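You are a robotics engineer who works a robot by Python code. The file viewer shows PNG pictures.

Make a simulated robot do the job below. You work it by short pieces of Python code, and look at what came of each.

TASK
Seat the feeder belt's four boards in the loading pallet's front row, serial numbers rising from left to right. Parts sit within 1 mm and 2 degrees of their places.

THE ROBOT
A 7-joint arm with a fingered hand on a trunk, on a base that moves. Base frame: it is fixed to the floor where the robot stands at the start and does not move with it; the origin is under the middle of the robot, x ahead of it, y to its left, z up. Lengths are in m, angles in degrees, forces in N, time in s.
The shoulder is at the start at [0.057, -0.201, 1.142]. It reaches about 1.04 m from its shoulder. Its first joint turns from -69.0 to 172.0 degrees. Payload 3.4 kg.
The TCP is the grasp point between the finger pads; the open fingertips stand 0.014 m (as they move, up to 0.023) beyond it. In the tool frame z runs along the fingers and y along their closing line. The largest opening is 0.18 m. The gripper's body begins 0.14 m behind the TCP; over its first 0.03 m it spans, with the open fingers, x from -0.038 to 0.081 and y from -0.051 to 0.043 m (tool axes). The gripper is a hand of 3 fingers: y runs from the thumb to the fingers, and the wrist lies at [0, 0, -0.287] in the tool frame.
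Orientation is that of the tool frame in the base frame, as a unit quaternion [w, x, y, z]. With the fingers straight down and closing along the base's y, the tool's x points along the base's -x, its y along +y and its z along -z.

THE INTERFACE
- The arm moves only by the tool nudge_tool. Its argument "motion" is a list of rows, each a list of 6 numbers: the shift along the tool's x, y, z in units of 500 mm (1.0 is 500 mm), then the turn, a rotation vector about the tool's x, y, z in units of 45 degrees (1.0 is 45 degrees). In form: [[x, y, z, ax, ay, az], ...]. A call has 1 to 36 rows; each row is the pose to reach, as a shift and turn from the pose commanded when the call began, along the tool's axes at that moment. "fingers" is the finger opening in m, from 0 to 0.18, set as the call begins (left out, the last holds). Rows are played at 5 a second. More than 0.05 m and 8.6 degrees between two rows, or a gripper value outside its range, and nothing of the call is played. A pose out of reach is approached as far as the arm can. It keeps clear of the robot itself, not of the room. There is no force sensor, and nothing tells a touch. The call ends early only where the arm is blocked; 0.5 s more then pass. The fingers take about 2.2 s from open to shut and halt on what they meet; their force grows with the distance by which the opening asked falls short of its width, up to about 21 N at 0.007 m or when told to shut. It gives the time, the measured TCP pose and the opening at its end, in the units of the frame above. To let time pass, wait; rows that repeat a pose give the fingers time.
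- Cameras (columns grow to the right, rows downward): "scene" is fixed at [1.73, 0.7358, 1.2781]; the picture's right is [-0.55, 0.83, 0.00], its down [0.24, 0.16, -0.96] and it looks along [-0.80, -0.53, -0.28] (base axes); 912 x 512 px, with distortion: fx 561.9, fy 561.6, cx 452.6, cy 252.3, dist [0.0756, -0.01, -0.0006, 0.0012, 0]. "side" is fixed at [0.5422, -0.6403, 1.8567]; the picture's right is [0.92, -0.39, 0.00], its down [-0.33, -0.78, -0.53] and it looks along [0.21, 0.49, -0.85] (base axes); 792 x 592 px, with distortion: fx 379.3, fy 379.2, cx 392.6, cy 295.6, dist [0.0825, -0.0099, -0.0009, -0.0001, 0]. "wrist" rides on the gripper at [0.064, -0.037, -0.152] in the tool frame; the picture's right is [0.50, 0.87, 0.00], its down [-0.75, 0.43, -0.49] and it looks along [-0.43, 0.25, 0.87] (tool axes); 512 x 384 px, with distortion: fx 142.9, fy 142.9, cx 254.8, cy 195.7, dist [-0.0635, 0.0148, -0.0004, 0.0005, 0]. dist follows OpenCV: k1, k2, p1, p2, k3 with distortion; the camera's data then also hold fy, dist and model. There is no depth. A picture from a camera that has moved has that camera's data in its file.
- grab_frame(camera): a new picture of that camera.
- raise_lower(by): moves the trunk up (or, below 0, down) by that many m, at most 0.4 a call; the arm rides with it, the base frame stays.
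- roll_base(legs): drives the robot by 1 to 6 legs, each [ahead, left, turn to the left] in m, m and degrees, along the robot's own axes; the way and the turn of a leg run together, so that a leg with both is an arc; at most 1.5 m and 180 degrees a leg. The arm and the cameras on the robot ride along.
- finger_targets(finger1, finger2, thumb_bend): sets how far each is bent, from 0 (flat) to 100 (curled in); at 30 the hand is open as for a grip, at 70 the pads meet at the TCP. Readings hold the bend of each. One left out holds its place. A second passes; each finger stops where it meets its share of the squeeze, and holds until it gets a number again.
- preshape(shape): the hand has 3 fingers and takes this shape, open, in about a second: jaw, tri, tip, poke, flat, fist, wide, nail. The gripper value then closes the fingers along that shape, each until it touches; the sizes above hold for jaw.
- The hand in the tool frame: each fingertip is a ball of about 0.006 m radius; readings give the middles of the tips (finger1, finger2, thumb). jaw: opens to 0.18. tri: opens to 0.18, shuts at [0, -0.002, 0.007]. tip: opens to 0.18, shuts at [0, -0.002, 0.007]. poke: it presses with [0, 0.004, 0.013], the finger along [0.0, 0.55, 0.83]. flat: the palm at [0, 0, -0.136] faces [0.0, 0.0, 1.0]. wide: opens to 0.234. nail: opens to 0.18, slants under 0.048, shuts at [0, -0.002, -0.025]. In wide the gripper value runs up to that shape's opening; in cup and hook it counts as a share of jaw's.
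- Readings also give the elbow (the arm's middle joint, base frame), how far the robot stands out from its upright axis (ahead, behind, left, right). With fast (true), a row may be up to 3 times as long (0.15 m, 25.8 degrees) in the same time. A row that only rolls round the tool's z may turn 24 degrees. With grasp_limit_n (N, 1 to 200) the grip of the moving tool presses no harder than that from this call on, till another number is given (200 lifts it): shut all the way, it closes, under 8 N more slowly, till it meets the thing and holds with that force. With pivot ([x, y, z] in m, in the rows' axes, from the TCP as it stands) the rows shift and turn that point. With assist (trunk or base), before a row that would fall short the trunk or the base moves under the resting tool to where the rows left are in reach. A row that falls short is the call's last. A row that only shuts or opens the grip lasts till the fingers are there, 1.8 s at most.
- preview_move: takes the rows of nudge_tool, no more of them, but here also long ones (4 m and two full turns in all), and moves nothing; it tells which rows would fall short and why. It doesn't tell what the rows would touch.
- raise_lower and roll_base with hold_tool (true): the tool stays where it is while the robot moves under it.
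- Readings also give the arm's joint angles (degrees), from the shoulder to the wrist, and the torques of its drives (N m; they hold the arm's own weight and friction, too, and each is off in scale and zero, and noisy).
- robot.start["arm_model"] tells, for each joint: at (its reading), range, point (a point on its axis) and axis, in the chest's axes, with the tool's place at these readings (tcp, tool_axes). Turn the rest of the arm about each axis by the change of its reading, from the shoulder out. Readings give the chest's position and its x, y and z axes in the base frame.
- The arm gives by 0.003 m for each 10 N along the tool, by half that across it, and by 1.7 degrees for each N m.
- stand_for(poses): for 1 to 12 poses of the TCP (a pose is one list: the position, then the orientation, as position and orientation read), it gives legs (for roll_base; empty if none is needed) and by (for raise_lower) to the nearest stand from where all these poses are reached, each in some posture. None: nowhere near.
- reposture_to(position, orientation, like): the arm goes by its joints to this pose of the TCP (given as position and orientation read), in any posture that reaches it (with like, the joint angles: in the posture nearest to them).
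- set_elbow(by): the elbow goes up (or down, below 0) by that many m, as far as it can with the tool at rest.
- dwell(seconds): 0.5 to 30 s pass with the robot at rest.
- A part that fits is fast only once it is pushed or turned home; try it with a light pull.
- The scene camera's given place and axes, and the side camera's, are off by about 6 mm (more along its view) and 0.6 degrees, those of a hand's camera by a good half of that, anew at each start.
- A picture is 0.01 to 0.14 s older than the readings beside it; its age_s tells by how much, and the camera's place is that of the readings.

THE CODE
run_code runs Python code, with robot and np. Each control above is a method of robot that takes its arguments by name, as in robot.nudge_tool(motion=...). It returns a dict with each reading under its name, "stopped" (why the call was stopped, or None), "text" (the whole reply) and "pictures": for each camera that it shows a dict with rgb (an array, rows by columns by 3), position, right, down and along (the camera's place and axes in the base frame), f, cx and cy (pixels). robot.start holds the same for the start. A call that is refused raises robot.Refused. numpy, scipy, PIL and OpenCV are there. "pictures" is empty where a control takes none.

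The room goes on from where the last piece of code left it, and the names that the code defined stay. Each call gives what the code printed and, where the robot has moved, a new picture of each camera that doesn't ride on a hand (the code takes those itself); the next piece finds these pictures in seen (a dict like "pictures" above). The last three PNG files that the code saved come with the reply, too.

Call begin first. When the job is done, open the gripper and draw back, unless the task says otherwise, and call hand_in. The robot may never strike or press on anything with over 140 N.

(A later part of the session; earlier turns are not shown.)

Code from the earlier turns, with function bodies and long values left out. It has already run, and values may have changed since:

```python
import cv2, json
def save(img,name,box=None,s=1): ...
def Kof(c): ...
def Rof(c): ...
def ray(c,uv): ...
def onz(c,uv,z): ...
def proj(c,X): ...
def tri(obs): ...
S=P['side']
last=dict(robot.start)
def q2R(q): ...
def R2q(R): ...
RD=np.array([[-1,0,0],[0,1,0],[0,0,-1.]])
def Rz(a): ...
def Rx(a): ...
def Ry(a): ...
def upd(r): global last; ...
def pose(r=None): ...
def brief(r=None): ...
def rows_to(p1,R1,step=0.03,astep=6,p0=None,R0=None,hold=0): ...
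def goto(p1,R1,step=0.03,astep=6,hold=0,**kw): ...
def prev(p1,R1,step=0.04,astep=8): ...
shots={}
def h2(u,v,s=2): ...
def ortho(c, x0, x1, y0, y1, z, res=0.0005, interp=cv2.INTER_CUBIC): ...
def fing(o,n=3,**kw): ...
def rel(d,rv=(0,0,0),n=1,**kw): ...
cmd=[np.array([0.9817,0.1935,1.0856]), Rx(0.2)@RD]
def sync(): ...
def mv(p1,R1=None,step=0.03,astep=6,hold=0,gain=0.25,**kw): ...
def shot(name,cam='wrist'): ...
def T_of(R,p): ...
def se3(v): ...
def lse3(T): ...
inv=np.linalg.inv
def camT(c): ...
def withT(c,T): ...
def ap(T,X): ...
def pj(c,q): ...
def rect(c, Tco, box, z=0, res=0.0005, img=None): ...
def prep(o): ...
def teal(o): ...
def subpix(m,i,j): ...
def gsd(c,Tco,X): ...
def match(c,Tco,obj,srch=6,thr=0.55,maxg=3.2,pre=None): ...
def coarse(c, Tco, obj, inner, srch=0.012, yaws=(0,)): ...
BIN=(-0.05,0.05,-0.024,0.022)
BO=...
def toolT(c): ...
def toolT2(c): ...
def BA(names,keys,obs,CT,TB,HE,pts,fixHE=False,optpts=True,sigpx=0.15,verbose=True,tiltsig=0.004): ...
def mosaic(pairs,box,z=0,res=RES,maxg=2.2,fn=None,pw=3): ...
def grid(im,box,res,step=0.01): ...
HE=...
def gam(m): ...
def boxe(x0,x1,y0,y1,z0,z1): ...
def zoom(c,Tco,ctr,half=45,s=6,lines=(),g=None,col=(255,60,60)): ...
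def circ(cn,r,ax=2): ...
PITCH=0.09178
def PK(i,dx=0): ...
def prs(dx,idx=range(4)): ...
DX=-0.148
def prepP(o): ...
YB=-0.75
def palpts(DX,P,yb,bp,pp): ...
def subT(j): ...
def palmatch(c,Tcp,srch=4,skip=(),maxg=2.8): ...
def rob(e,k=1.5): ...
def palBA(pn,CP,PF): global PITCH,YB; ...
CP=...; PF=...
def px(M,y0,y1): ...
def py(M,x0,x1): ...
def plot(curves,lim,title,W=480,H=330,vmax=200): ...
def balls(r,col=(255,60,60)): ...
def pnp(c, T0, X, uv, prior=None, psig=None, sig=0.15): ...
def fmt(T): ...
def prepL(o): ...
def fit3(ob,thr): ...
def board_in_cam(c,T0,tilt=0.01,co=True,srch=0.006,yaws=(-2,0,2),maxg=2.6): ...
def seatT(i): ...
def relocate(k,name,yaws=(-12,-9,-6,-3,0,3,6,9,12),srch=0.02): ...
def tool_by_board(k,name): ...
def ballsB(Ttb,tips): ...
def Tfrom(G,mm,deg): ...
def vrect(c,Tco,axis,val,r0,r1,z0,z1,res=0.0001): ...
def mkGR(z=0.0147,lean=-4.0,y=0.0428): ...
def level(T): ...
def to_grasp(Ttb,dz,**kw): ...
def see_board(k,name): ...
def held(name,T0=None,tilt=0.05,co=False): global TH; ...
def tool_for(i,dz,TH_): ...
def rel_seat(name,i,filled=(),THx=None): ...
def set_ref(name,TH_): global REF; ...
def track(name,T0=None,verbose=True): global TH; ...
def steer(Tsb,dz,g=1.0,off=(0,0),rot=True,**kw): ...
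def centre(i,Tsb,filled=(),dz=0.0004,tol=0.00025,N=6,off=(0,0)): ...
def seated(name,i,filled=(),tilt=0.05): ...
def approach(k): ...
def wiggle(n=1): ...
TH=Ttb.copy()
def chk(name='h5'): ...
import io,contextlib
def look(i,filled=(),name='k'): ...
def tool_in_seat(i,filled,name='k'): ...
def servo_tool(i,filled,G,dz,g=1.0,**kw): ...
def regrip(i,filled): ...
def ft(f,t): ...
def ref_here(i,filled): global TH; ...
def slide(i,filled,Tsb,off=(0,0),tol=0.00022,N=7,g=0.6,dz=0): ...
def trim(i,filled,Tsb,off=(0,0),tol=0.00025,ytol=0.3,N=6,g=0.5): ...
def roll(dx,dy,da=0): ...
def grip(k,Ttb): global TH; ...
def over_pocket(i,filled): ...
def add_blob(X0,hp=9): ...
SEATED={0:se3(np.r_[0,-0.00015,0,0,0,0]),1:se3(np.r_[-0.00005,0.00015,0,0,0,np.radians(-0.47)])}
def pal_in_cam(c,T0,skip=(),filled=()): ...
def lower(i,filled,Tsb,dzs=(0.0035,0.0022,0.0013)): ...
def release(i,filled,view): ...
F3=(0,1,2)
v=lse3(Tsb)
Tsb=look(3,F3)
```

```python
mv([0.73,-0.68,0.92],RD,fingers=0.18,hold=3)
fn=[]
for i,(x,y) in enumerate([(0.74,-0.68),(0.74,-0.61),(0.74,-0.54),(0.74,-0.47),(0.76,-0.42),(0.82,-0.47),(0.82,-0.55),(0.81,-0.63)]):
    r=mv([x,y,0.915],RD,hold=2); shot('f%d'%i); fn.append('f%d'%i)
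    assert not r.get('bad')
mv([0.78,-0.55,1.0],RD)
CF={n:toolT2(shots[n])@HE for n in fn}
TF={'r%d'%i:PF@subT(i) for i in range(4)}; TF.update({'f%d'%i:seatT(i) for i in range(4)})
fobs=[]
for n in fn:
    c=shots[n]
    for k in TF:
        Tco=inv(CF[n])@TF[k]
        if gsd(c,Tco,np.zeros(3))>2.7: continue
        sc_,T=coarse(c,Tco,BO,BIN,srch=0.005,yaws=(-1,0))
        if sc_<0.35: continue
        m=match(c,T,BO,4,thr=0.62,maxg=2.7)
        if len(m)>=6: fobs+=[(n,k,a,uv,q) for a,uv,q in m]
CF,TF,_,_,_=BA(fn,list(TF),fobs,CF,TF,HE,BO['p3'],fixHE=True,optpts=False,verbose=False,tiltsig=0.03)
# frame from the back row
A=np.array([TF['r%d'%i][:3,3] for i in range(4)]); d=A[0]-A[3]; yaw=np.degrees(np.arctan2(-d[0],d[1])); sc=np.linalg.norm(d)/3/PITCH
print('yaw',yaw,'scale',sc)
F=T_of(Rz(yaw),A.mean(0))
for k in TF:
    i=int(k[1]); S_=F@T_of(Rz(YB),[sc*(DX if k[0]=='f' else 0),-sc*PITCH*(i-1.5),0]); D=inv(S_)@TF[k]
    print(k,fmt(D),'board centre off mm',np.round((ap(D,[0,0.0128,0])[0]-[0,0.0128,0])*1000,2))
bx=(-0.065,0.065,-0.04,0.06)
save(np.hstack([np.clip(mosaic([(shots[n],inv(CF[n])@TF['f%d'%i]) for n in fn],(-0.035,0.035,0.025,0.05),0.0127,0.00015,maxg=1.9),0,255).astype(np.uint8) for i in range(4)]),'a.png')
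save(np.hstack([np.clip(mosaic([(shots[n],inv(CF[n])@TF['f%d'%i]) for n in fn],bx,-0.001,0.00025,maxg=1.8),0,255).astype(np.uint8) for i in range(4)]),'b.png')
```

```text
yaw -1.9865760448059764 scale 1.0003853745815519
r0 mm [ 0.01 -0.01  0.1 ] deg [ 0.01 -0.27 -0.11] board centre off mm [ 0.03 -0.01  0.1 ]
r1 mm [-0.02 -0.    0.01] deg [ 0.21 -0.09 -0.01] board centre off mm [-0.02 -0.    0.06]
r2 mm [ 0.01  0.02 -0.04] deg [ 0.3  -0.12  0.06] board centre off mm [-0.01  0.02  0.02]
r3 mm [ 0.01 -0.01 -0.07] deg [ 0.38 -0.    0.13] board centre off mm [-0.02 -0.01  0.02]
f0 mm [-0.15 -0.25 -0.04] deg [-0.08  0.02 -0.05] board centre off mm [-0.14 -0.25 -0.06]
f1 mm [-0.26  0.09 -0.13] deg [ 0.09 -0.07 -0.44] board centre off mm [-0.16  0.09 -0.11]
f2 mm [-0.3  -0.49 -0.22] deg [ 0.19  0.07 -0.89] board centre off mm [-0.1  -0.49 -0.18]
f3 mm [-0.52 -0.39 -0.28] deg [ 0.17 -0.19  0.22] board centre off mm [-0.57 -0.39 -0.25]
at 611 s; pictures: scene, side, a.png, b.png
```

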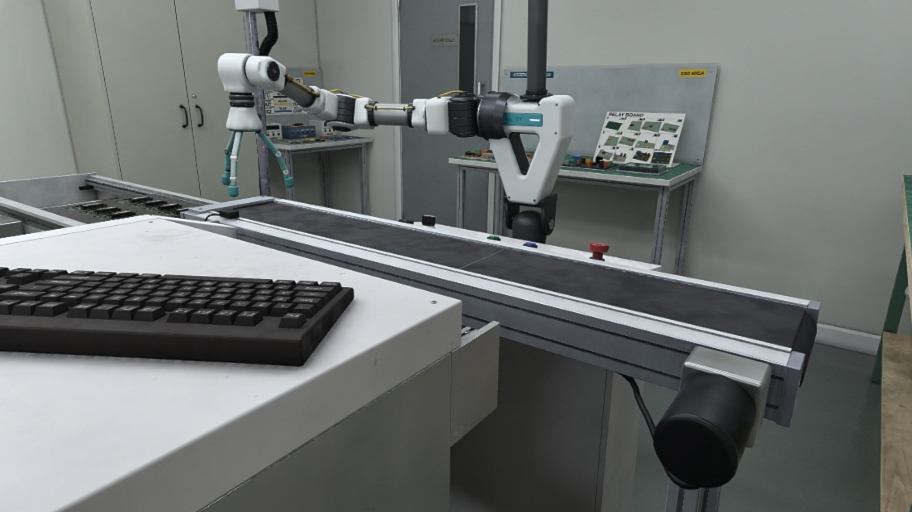

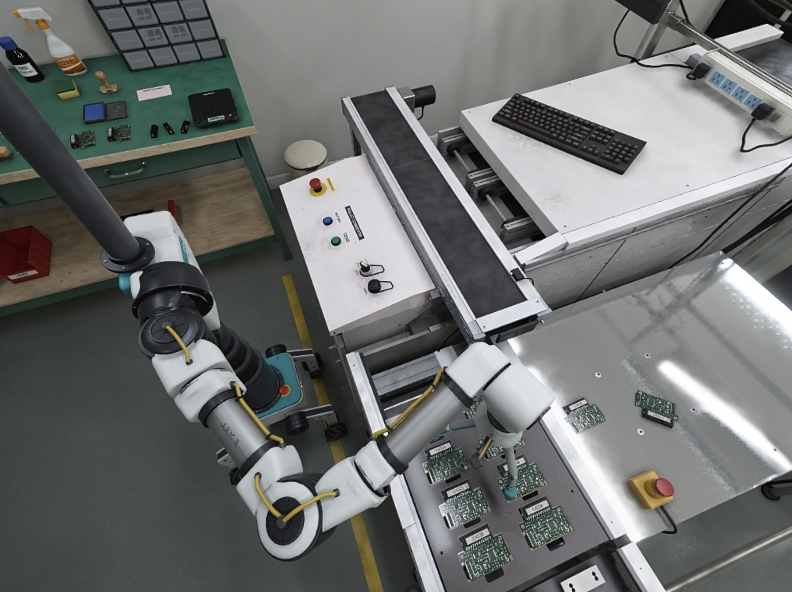

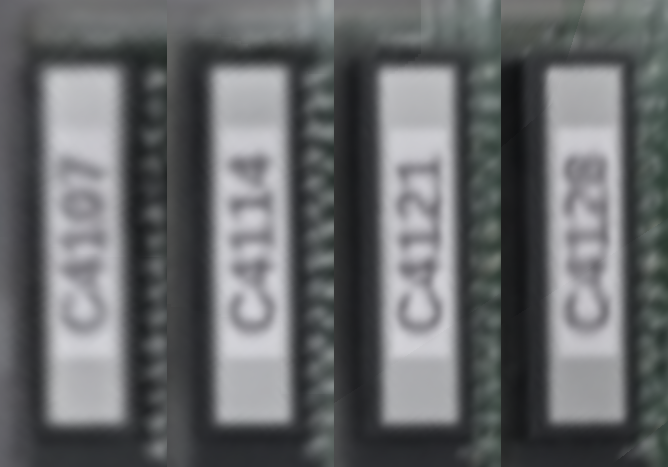

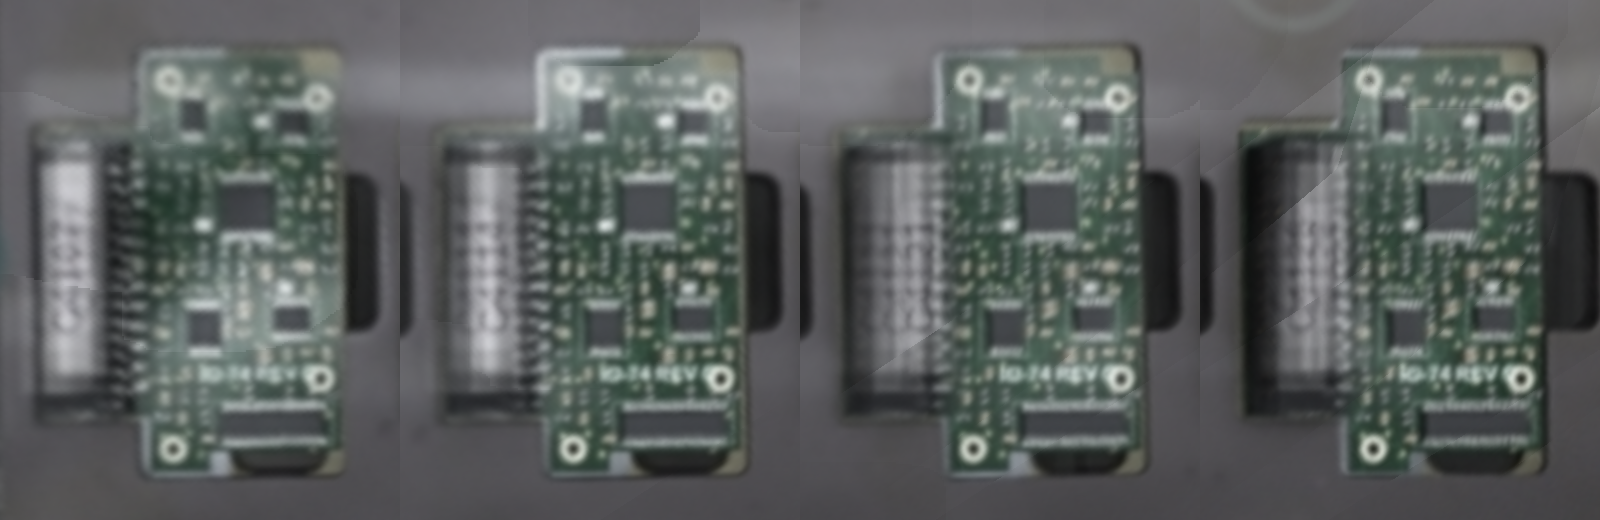

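```python
bx=(-0.065,0.065,-0.04,0.06); rs=0.0002
def local(name,T0):
    c=shots[name]; T,n,e,sd=board_in_cam(c,T0,tilt=0.002,co=False)
    # keep the height from the pallet fit
    return c,T
def view_of(c,T,z): 
    g=rect(c,T,bx,z,rs)[0].astype(np.float32).mean(2); return np.log(g+20)
X,Y=np.meshgrid(bx[1]-rs*np.arange(650),bx[3]-rs*np.arange(500),indexing='ij'); X=X*1e3;Y=Y*1e3
def shift(A,B,m):
    best=None; M=np.zeros((21,21))
    I,J=np.nonzero(m); a=A[I,J]-A[I,J].mean()
    for i in range(21):
        for j in range(21):
            b=B[I+i-10,J+j-10]; b=b-b.mean(); M[i,j]=a@b/np.sqrt((a@a)*(b@b))
    i,j=np.unravel_index(M.argmax(),M.shape); s=subpix(M,i,j) or (i,j)
    return np.round([(s[0]-10)*0.2,(s[1]-10)*0.2,M.max()],2)   # board offset relative to the pocket (x,y)
mw=(X<-50.0)&(X>-58)&(Y<5.5)&(Y>-29)
mn=(Y<-28.5)&(Y>-33)&(X>-24)&(X<26)
refs=[local(n,inv(CP[n])@PF@subT(j)) for n,j in (('s5',2),('s6',1),('s7',0))]
for c,T in refs: print('ref cam',np.round(inv(T)[:3,3],3))
for i,n in ((0,'v0'),(1,'v1'),(2,'v2'),(3,'v3')):
    c=shots[n]; Tp,_,_,_=pal_in_cam(c,inv(toolT2(c)@HE)@PF,skip=(4+i,),filled=range(i))
    c,T=local(n,Tp@T_of(Rz(YB),[DX,-PITCH*i,0]))
    print(i,'cam',np.round(inv(T)[:3,3],3),'window',[shift(view_of(*r,-0.002),view_of(c,T,-0.002),mw).tolist() for r in refs],'notch x',[float(shift(view_of(*r,0.001),view_of(c,T,0.001),mn)[0]) for r in refs])
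```

```text
ref cam [-0.07  -0.007  0.218]
ref cam [-0.069 -0.025  0.219]
ref cam [-0.071 -0.045  0.219]
0 cam [-0.048 -0.019  0.205] window [[0.18, -0.74, 0.93], [0.28, -0.53, 0.95], [-0.4, -0.79, 0.87]] notch x [-0.28, -0.75, -0.91]
1 cam [-0.051 -0.006  0.2  ] window [[-0.21, 0.03, 0.99], [-0.17, 0.13, 0.99], [-0.74, -0.04, 0.9]] notch x [-0.51, -0.88, -0.93]
2 cam [-0.052 -0.006  0.199] window [[-0.21, -0.11, 0.99], [-0.17, 0.02, 0.98], [-0.75, -0.17, 0.93]] notch x [-0.52, -1.0, -1.05]
3 cam [-0.051 -0.004  0.199] window [[-0.26, -0.84, 0.99], [-0.21, -0.71, 0.98], [-0.84, -0.92, 0.93]] notch x [-1.2, -1.0, -1.0]
at 611 s; pictures: none, as the robot has not moved
```

```python
ALL=(0,1,2,3); SEATED[3]=se3(np.r_[-0.0005,-0.00035,0,0,0,np.radians(0.15)]); SEATED[2]=se3(np.r_[-0.00025,-0.00048,0,0,0,np.radians(-0.9)])
SEATED[0]=se3(np.r_[-0.0001,-0.00025,0,0,0,0]); SEATED[1]=se3(np.r_[-0.0002,0.00008,0,0,0,np.radians(-0.45)])
def meas(i):
    shot('k')
    with contextlib.redirect_stdout(io.StringIO()): T=seated('k',i,ALL,tilt=0.002)
    return np.r_[(ap(T,[0,0.0128,0])[0]-[0,0.0128,0])[:2]*1000,np.degrees(lse3(T)[5])]
def push(i,tip,pt,dr,opening,need):
    r_=opening/2+0.006; tips=np.array([[0.866*r_,0.5*r_,0.007],[-0.866*r_,0.5*r_,0.007],[0,-r_,0.007]])
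    dr=np.array(dr+[0.]); ball=np.array(pt+[0.0088])-dr*0.009
    G=T_of(Rz(-YB),[0,0,0])@T_of(RD,ball-RD@tips[tip])
    Tg=seatT(i)@G
    mv(Tg[:3,3]+[0,0,0.035],Tg[:3,:3],fingers=opening,hold=8)
    servo_tool(i,ALL,G,0.012,0.8); servo_tool(i,ALL,G,0.004,0.6); servo_tool(i,ALL,G,0.001,0.5); servo_tool(i,ALL,G,0.0,0.5)
    Tst=tool_in_seat(i,ALL); print('balls',ballsB(inv(Tst),last['fingertips']),last['joint torques'][:4])
    m0=np.mean([meas(i) for _ in range(2)],0); print('before',np.round(m0,2))
    dw=seatT(i)[:3,:3]@dr
    for k in range(20):
        mv(cmd[0]+dw*(0.0005 if k<3 else 0.00025),hold=2,gain=0); m=meas(i)-m0
        Tst=tool_in_seat(i,ALL); print(k,'moved',np.round(m,2),'tool',np.round(lse3(Tst@inv(G))[:3]*1000,2))
        if m[:2]@dr[:2]>need-0.2: break
    mv(cmd[0]-dw*0.003,hold=2,gain=0); print('after',np.round(meas(i)-m0,2))
    mv(cmd[0]+[0,0,0.03],step=0.008,gain=0)
push(3,0,[-0.0385,0.031],[1.,0.],0.10,0.5)
```

```text
tool off mm [ 1.93 -1.09 33.76] deg [-0.07 -0.02  0.14] [10.76, 8.02, 13.42, -0.95]
tool off mm [-0.18 -0.08 13.47] deg [-0.18 -0.11  0.07] [10.27, 9.92, 13.63, -0.82]
tool off mm [-0.98 -0.48  3.77] deg [ 0.01 -0.04  0.14] [10.12, 11.23, 13.53, -0.76]
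tool off mm [-0.85 -0.24  0.86] deg [ 0.07 -0.1   0.14] [10.39, 10.33, 13.74, -0.94]
balls [[-47.3, 31.1, 8.7], [48.2, 30.9, 9.2], [1.0, -53.3, 8.7]] [10.06, 10.56, 13.6, -0.85]
before [-0.57 -0.28  0.18]
0 moved [-0.02  0.03 -0.  ] tool [-0.74  0.22  0.08]
1 moved [ 0.08 -0.01  0.01] tool [0.79 0.15 0.33]
2 moved [ 0.02 -0.04 -0.05] tool [ 0.84  0.41 -0.41]
3 moved [ 0.09 -0.1  -0.02] tool [ 1.05  0.52 -0.28]
4 moved [ 0.09 -0.08 -0.  ] tool [ 1.04  0.54 -0.27]
5 moved [ 0.1  -0.08  0.  ] tool [ 1.04  0.52 -0.3 ]
6 moved [ 0.12 -0.04  0.02] tool [ 2.64  0.48 -0.28]
7 moved [ 0.09 -0.04  0.  ] tool [ 2.59  0.49 -0.06]
8 moved [ 0.13 -0.01 -0.01] tool [ 2.56  0.46 -0.12]
9 moved [ 0.12 -0.13 -0.03] tool [ 3.33 -0.26 -0.11]
10 moved [ 0.1  -0.09  0.01] tool [ 3.31 -0.21 -0.03]
11 moved [ 0.15 -0.06  0.  ] tool [ 3.29 -0.24 -0.05]
12 moved [ 0.21  0.01 -0.37] tool [4.09 0.59 0.17]
13 moved [ 0.31 -0.05 -0.39] tool [ 3.61  0.21 -0.47]
after [ 0.24 -0.06 -0.34]
at 630 s; pictures: scene, side
```

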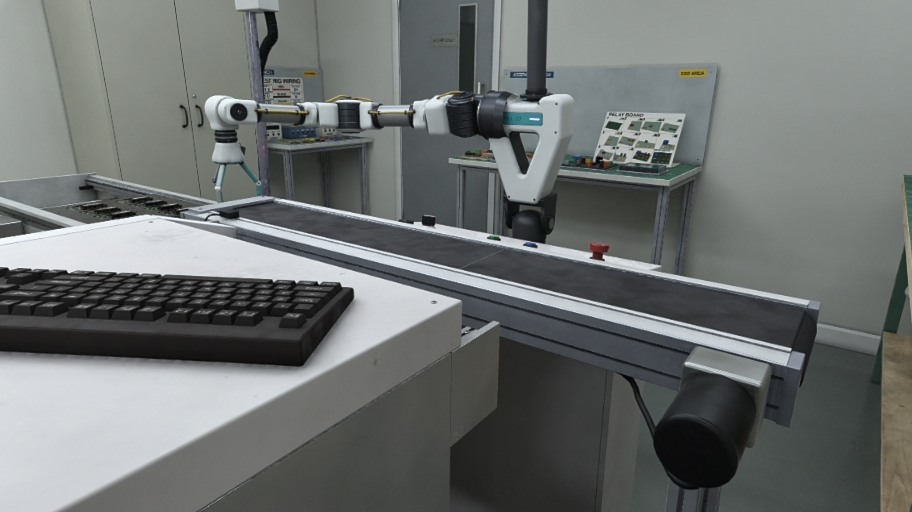

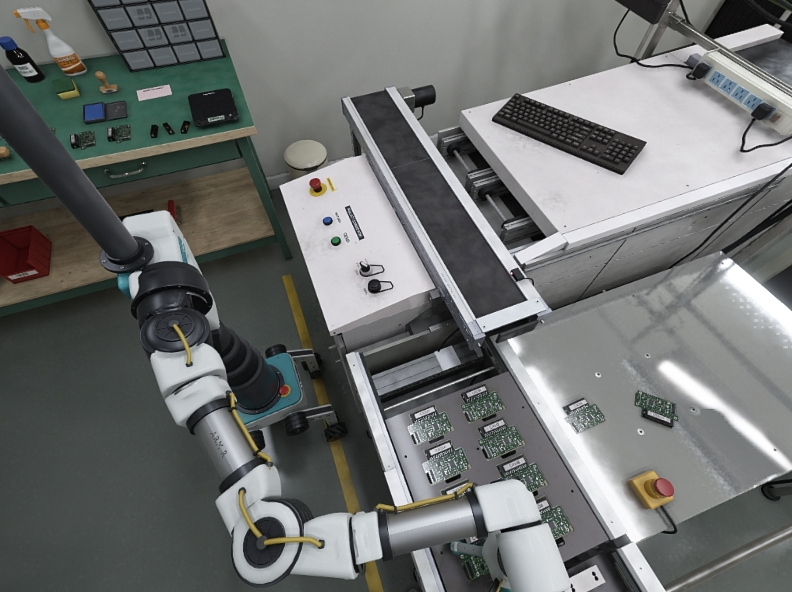

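```python
SEATED[3]=se3(np.r_[-0.00035,-0.00035,0,0,0,np.radians(-0.18)])
push(3,2,[0.002,0.026],[0.,1.],0.06,0.40)
```

```text
tool off mm [-1.69  0.21 34.09] deg [0.05 0.13 0.14] [9.83, 9.97, 14.8, -0.69]
tool off mm [ 1.37 -0.42 13.48] deg [0.03 0.12 0.13] [10.21, 10.51, 15.01, -1.28]
tool off mm [ 0.46 -0.52  4.12] deg [0.01 0.17 0.13] [9.61, 10.97, 14.67, -0.94]
tool off mm [ 0.04 -0.63  1.07] deg [-0.07 -0.45  0.14] [9.48, 11.64, 14.8, -1.48]
balls [[-29.3, 71.1, 7.7], [33.9, 70.5, 9.5], [1.7, 17.3, 9.1]] [9.83, 11.74, 14.09, -1.37]
before [-0.36 -0.14 -0.05]
0 moved [ 0.   -0.04 -0.01] tool [ 0.61  0.54 -0.02]
1 moved [ 0.03 -0.07  0.03] tool [ 0.03  0.48 -0.2 ]
2 moved [ 0.   -0.06 -0.03] tool [-0.13  1.12 -0.05]
3 moved [ 0.02 -0.07  0.01] tool [-0.15  1.39 -0.05]
4 moved [ 0.   -0.01  0.02] tool [-0.18  1.85  0.21]
5 moved [ 0.03 -0.11 -0.01] tool [-0.29  2.15 -0.27]
6 moved [ 0.07 -0.07 -0.05] tool [-0.4   2.53 -0.07]
7 moved [ 0.05 -0.08 -0.07] tool [-0.53  2.82 -0.32]
8 moved [ 0.04 -0.07 -0.11] tool [-0.36  3.04 -0.42]
9 moved [ 0.06 -0.06 -0.1 ] tool [-0.48  3.41 -0.41]
10 moved [ 0.09 -0.09 -0.08] tool [-0.39  3.4  -0.3 ]
11 moved [ 0.07 -0.09 -0.07] tool [-0.38  3.39 -0.3 ]
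12 moved [ 0.08 -0.09 -0.07] tool [-0.37  3.42 -0.28]
13 moved [0.47 0.9  0.08] tool [ 0.4   4.44 -0.13]
after [0.38 0.98 0.19]
at 648 s; pictures: scene, side
```

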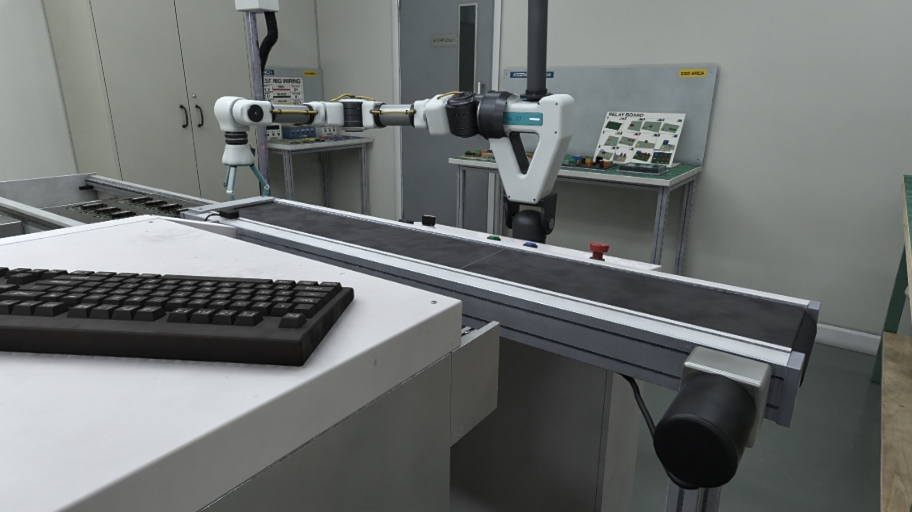

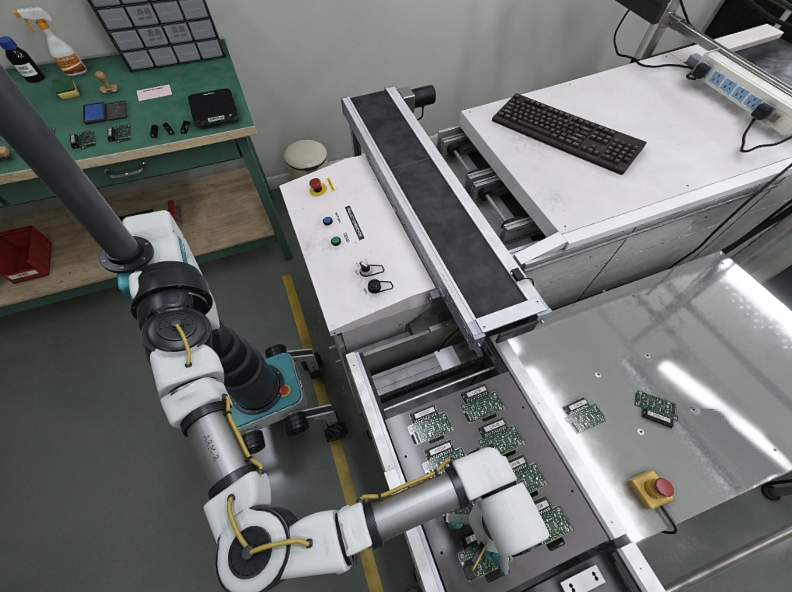

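```python
def fpush(i,side,x,need,oc=0.044):
    # side -1: the two fingers push the connector's outer face toward -y; side +1: the thumb pushes its inner face toward +y
    r_=oc/2+0.006
    ty=0.0545-0.5*r_ if side<0 else 0.0205+r_
    G=T_of(Rz(-YB),[0,0,0])@T_of(RD,[x,ty,0.0158]); Tg=seatT(i)@G
    o=oc+(0.010 if side<0 else 0.005)
    mv(Tg[:3,3]+[0,0,0.035],Tg[:3,:3],fingers=o,hold=8)
    servo_tool(i,ALL,G,0.012,0.8); servo_tool(i,ALL,G,0.004,0.6); servo_tool(i,ALL,G,0.001,0.5); servo_tool(i,ALL,G,0.0,0.5)
    Tst=tool_in_seat(i,ALL); print('balls',ballsB(inv(Tst),last['fingertips']),last['joint torques'][:4])
    m0=np.mean([meas(i) for _ in range(3)],0); print('before',np.round(m0,2))
    for k in range(22):
        o-=(0.0008 if side<0 else 0.0004); fing(round(o,4),6); m=meas(i)-m0
        print('%.4f'%o,last['opening'],'moved',np.round(m,2))
        if m[1]*side>need-0.17: break
    fing(oc+0.008,5); print('after',np.round(meas(i)-m0,2))
    mv(cmd[0]+[0,0,0.03],step=0.008,gain=0)
fpush(3,-1,-0.003,0.68)
```

```text
tool off mm [-0.29 -0.31 36.07] deg [-0.17  0.16  0.18] [9.92, 10.61, 14.58, -1.04]
tool off mm [ 1.2  -0.55 10.96] deg [ 0.22 -0.18  0.15] [9.53, 11.82, 14.41, -1.29]
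tool off mm [-0.    0.13  3.9 ] deg [ 0.18 -0.1   0.04] [9.41, 12.33, 14.98, -1.58]
tool off mm [ 0.53 -0.21  0.49] deg [ 0.25 -0.05 -0.32] [9.56, 13.44, 14.57, -0.87]
balls [[-32.3, 57.2, 8.4], [25.4, 58.2, 8.4], [-2.0, 7.5, 9.6]] [9.53, 13.16, 14.64, -0.7]
before [0.13 0.86 0.  ]
0.0532 0.054 moved [-0.05 -0.06 -0.04]
0.0524 0.053 moved [-0.06 -0.05 -0.01]
0.0516 0.053 moved [-0.01 -0.05 -0.04]
0.0508 0.0505 moved [-0.31 -0.94 -0.44]
after [-0.33 -0.9  -0.43]
at 661 s; pictures: scene, side
```

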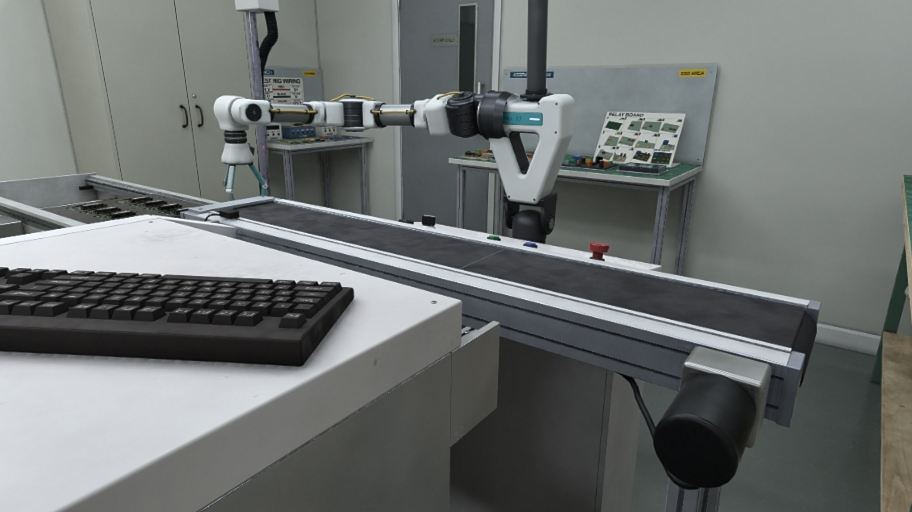

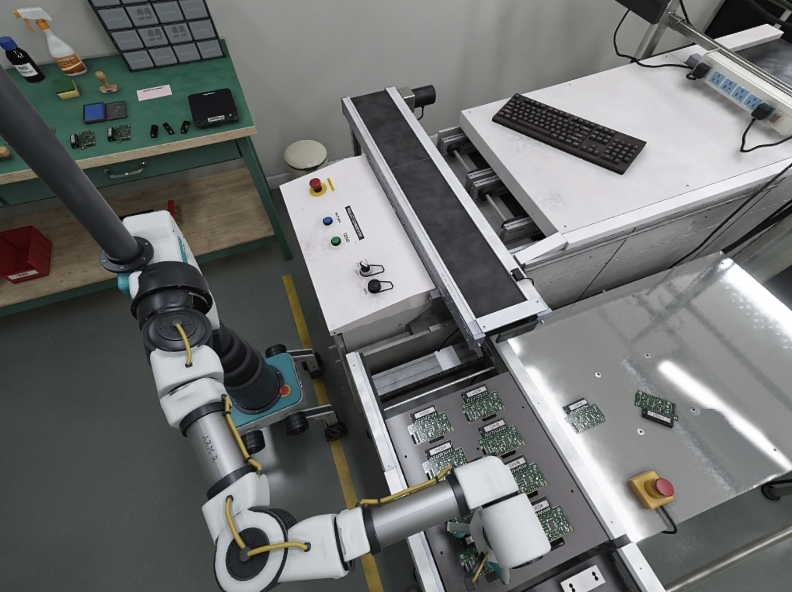

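```python
def final_survey(tag):
    mv([0.73,-0.68,0.92],RD,fingers=0.18,hold=6)
    fn=[]
    for i,(x,y) in enumerate([(0.73,-0.70),(0.74,-0.62),(0.74,-0.54),(0.74,-0.47),(0.76,-0.42),(0.82,-0.47),(0.82,-0.55),(0.81,-0.63)]):
        r=mv([x,y,0.915],RD,hold=2); n='%s%d'%(tag,i); shot(n); fn.append(n)
        assert not r.get('bad')
    mv([0.78,-0.55,0.98],RD)
    CF={n:toolT2(shots[n])@HE for n in fn}
    TF={'r%d'%i:PF@subT(i) for i in range(4)}; TF.update({'f%d'%i:seatT(i) for i in range(4)})
    fobs=[]
    for n in fn:
        c=shots[n]
        for k in TF:
            Tco=inv(CF[n])@TF[k]
            if gsd(c,Tco,np.zeros(3))>2.7: continue
            sc_,T=coarse(c,Tco,BO,BIN,srch=0.005,yaws=(-1,0))
            if sc_<0.35: continue
            m=match(c,T,BO,4,thr=0.62,maxg=2.7)
            if len(m)>=6: fobs+=[(n,k,a,uv,q) for a,uv,q in m]
    CF,TF,_,_,_=BA(fn,list(TF),fobs,CF,TF,HE,BO['p3'],fixHE=True,optpts=False,verbose=False,tiltsig=0.03)
    A=np.array([TF['r%d'%i][:3,3] for i in range(4)]); d=A[0]-A[3]; yaw=np.degrees(np.arctan2(-d[0],d[1])); sc=np.linalg.norm(d)/3/PITCH
    F=T_of(Rz(yaw),A.mean(0))
    for k in TF:
        i=int(k[1]); S_=F@T_of(Rz(YB),[sc*(DX if k[0]=='f' else 0),-sc*PITCH*(i-1.5),0]); D=inv(S_)@TF[k]
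        print(k,fmt(D),'board centre off mm',np.round((ap(D,[0,0.0128,0])[0]-[0,0.0128,0])*1000,2))
    return fn,CF,TF
fn,CF,TF=final_survey('ff')
```

```text
r0 mm [ 0.03 -0.01 -0.03] deg [ 0.09 -0.33 -0.13] board centre off mm [ 0.06 -0.01 -0.01]
r1 mm [-0.06  0.02  0.03] deg [ 0.02 -0.11 -0.02] board centre off mm [-0.06  0.02  0.03]
r2 mm [ 0.01  0.   -0.01] deg [ 0.22 -0.12  0.08] board centre off mm [-0.01  0.    0.04]
r3 mm [ 0.03 -0.01  0.01] deg [ 0.34 -0.02  0.12] board centre off mm [ 0.   -0.01  0.09]
f0 mm [-0.11 -0.25 -0.16] deg [-0.29  0.13 -0.  ] board centre off mm [-0.11 -0.25 -0.23]
f1 mm [-0.25  0.13 -0.14] deg [ 0.23 -0.03 -0.44] board centre off mm [-0.15  0.13 -0.09]
f2 mm [-0.3  -0.47 -0.15] deg [ 0.22  0.03 -0.9 ] board centre off mm [-0.1  -0.47 -0.1 ]
f3 mm [-0.42 -0.12 -0.01] deg [ 0.14  0.11 -0.46] board centre off mm [-0.32 -0.12  0.02]
at 674 s; pictures: scene, side
```

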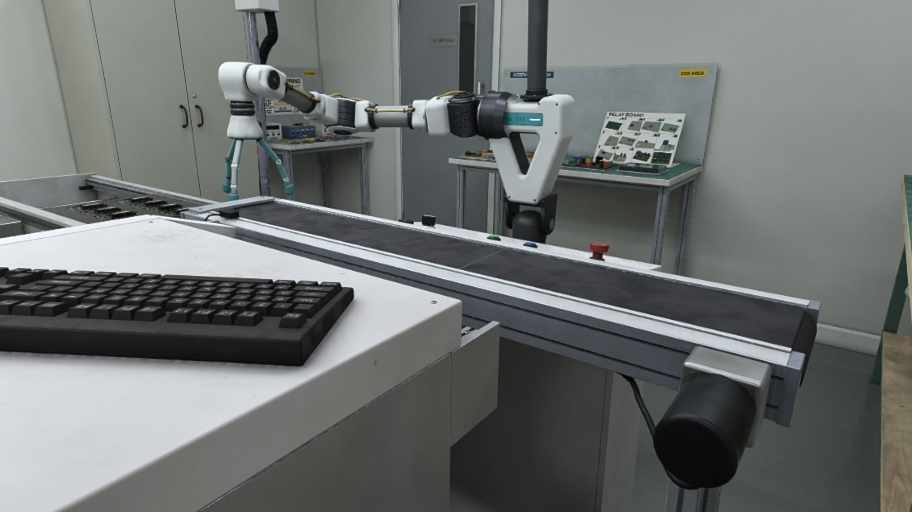

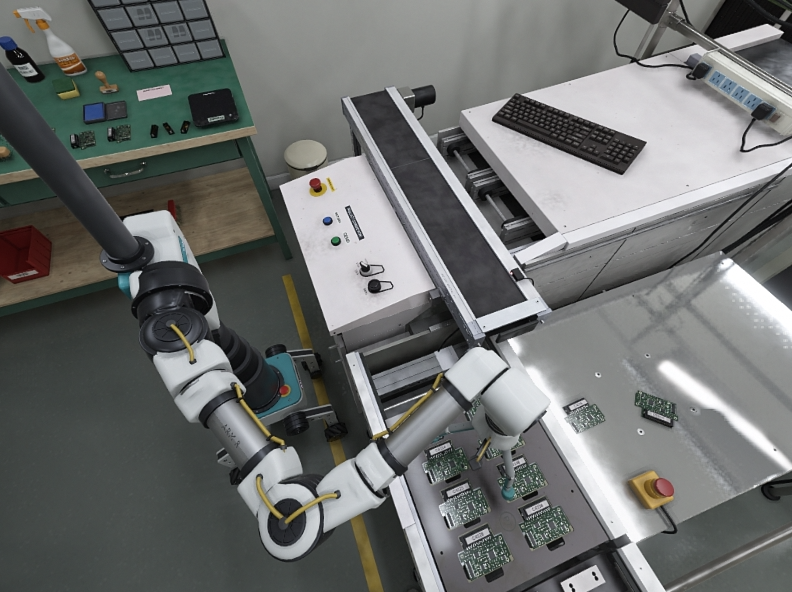

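```python
mv([0.76,-0.48,1.15],RD); mv([0.70,-0.10,1.20],RD)
roll(-0.22,0); upd(robot.dwell(seconds=2)); brief()
E=robot.grab_frame(camera='side')['pictures']['side']['rgb']
save(np.hstack([S['rgb'][130:592,270:720],E[130:592,270:720]]),'a.png',None,1.7)
d=cv2.GaussianBlur(np.abs(E.astype(np.float32)-S['rgb']).mean(2),(0,0),1); save(np.clip(d*5,0,255).astype(np.uint8),'b.png')
```

```text
base [0.0301, 0.0273, -0.1] tcp [0.4801, -0.1014, 1.2012] chest [0.0565, 0.0192, 1.1831]
t 684.7 p [ 0.4801 -0.1014  1.2012] rot [-0.    0.11 -0.11] open 0.18 stop None elbow [0.2906, -0.4006, 1.4065] J [140.9, 40.3, -94.9, 111.6, 132.1, -100.2, -16.4]
at 685 s; pictures: scene, side, a.png, b.png
```

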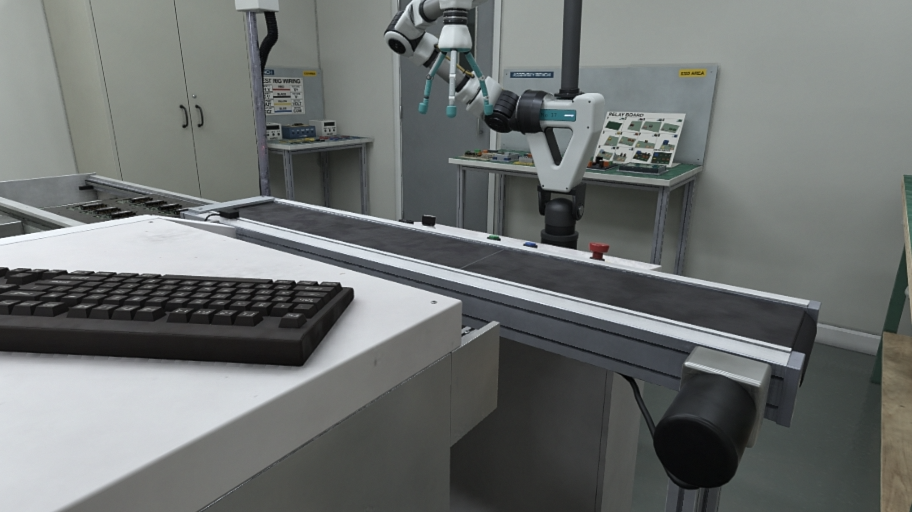

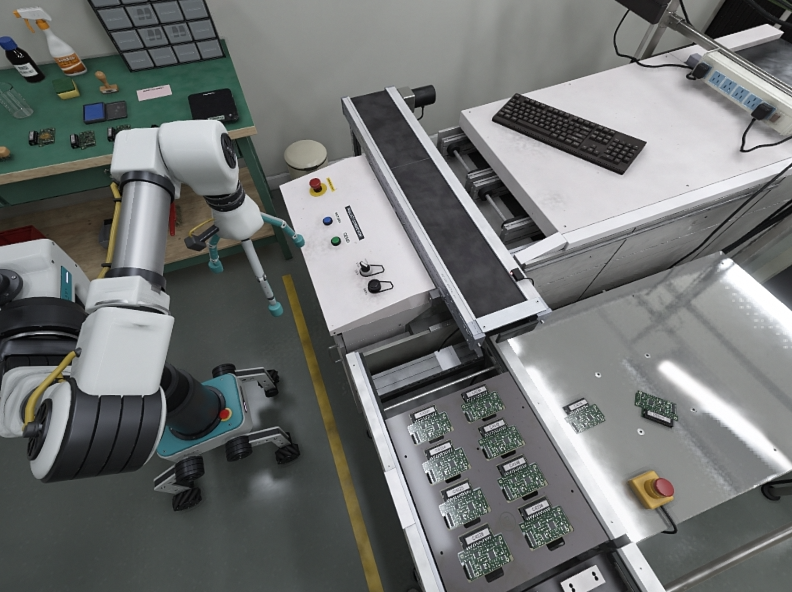

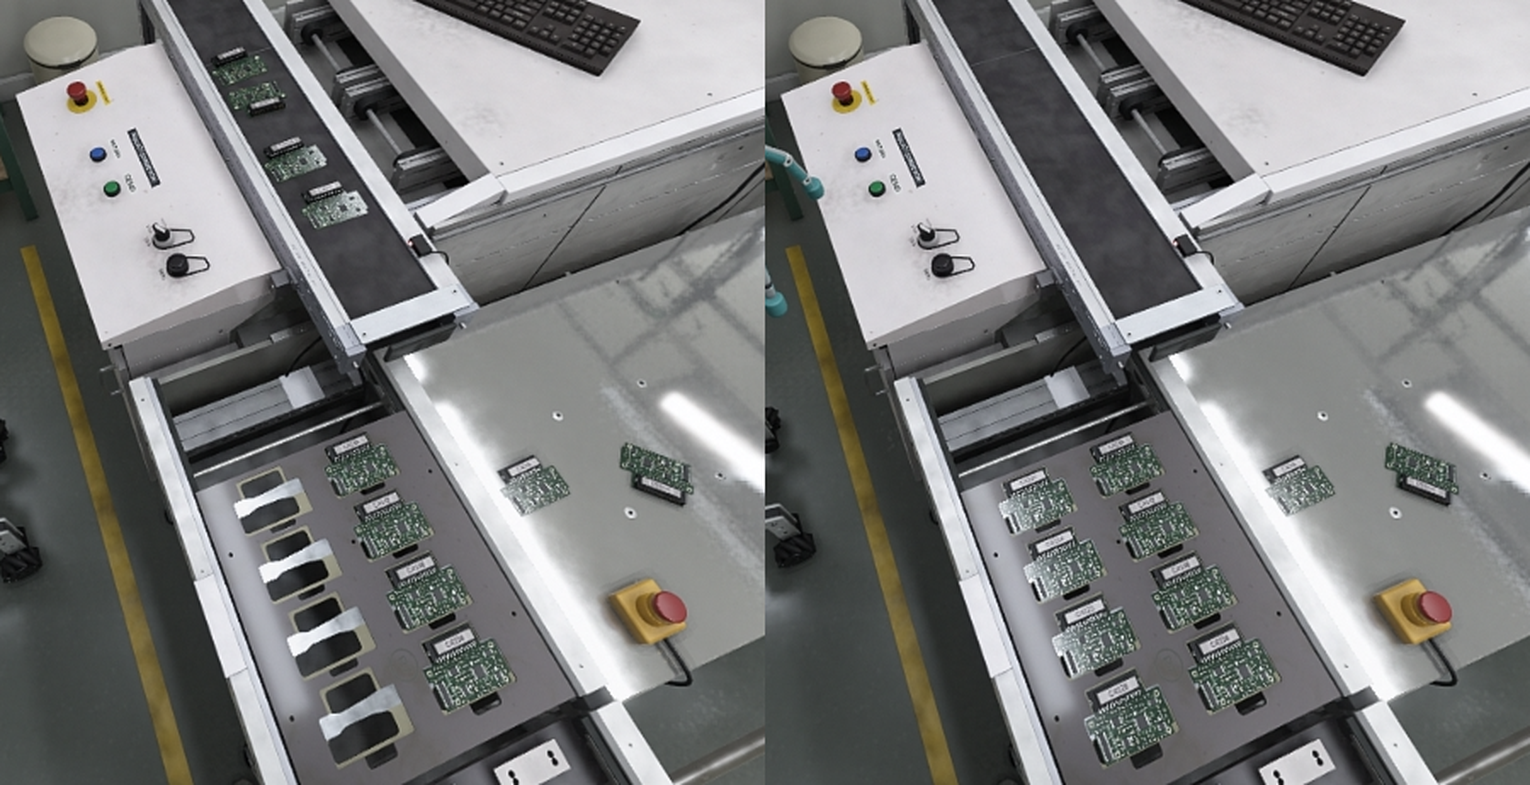

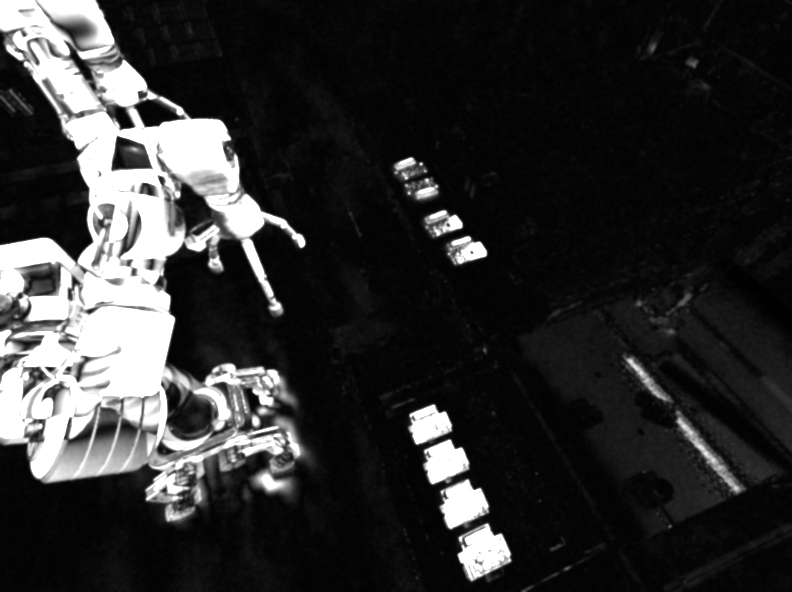

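Request:
hand_in()

```text
Handed in.
```

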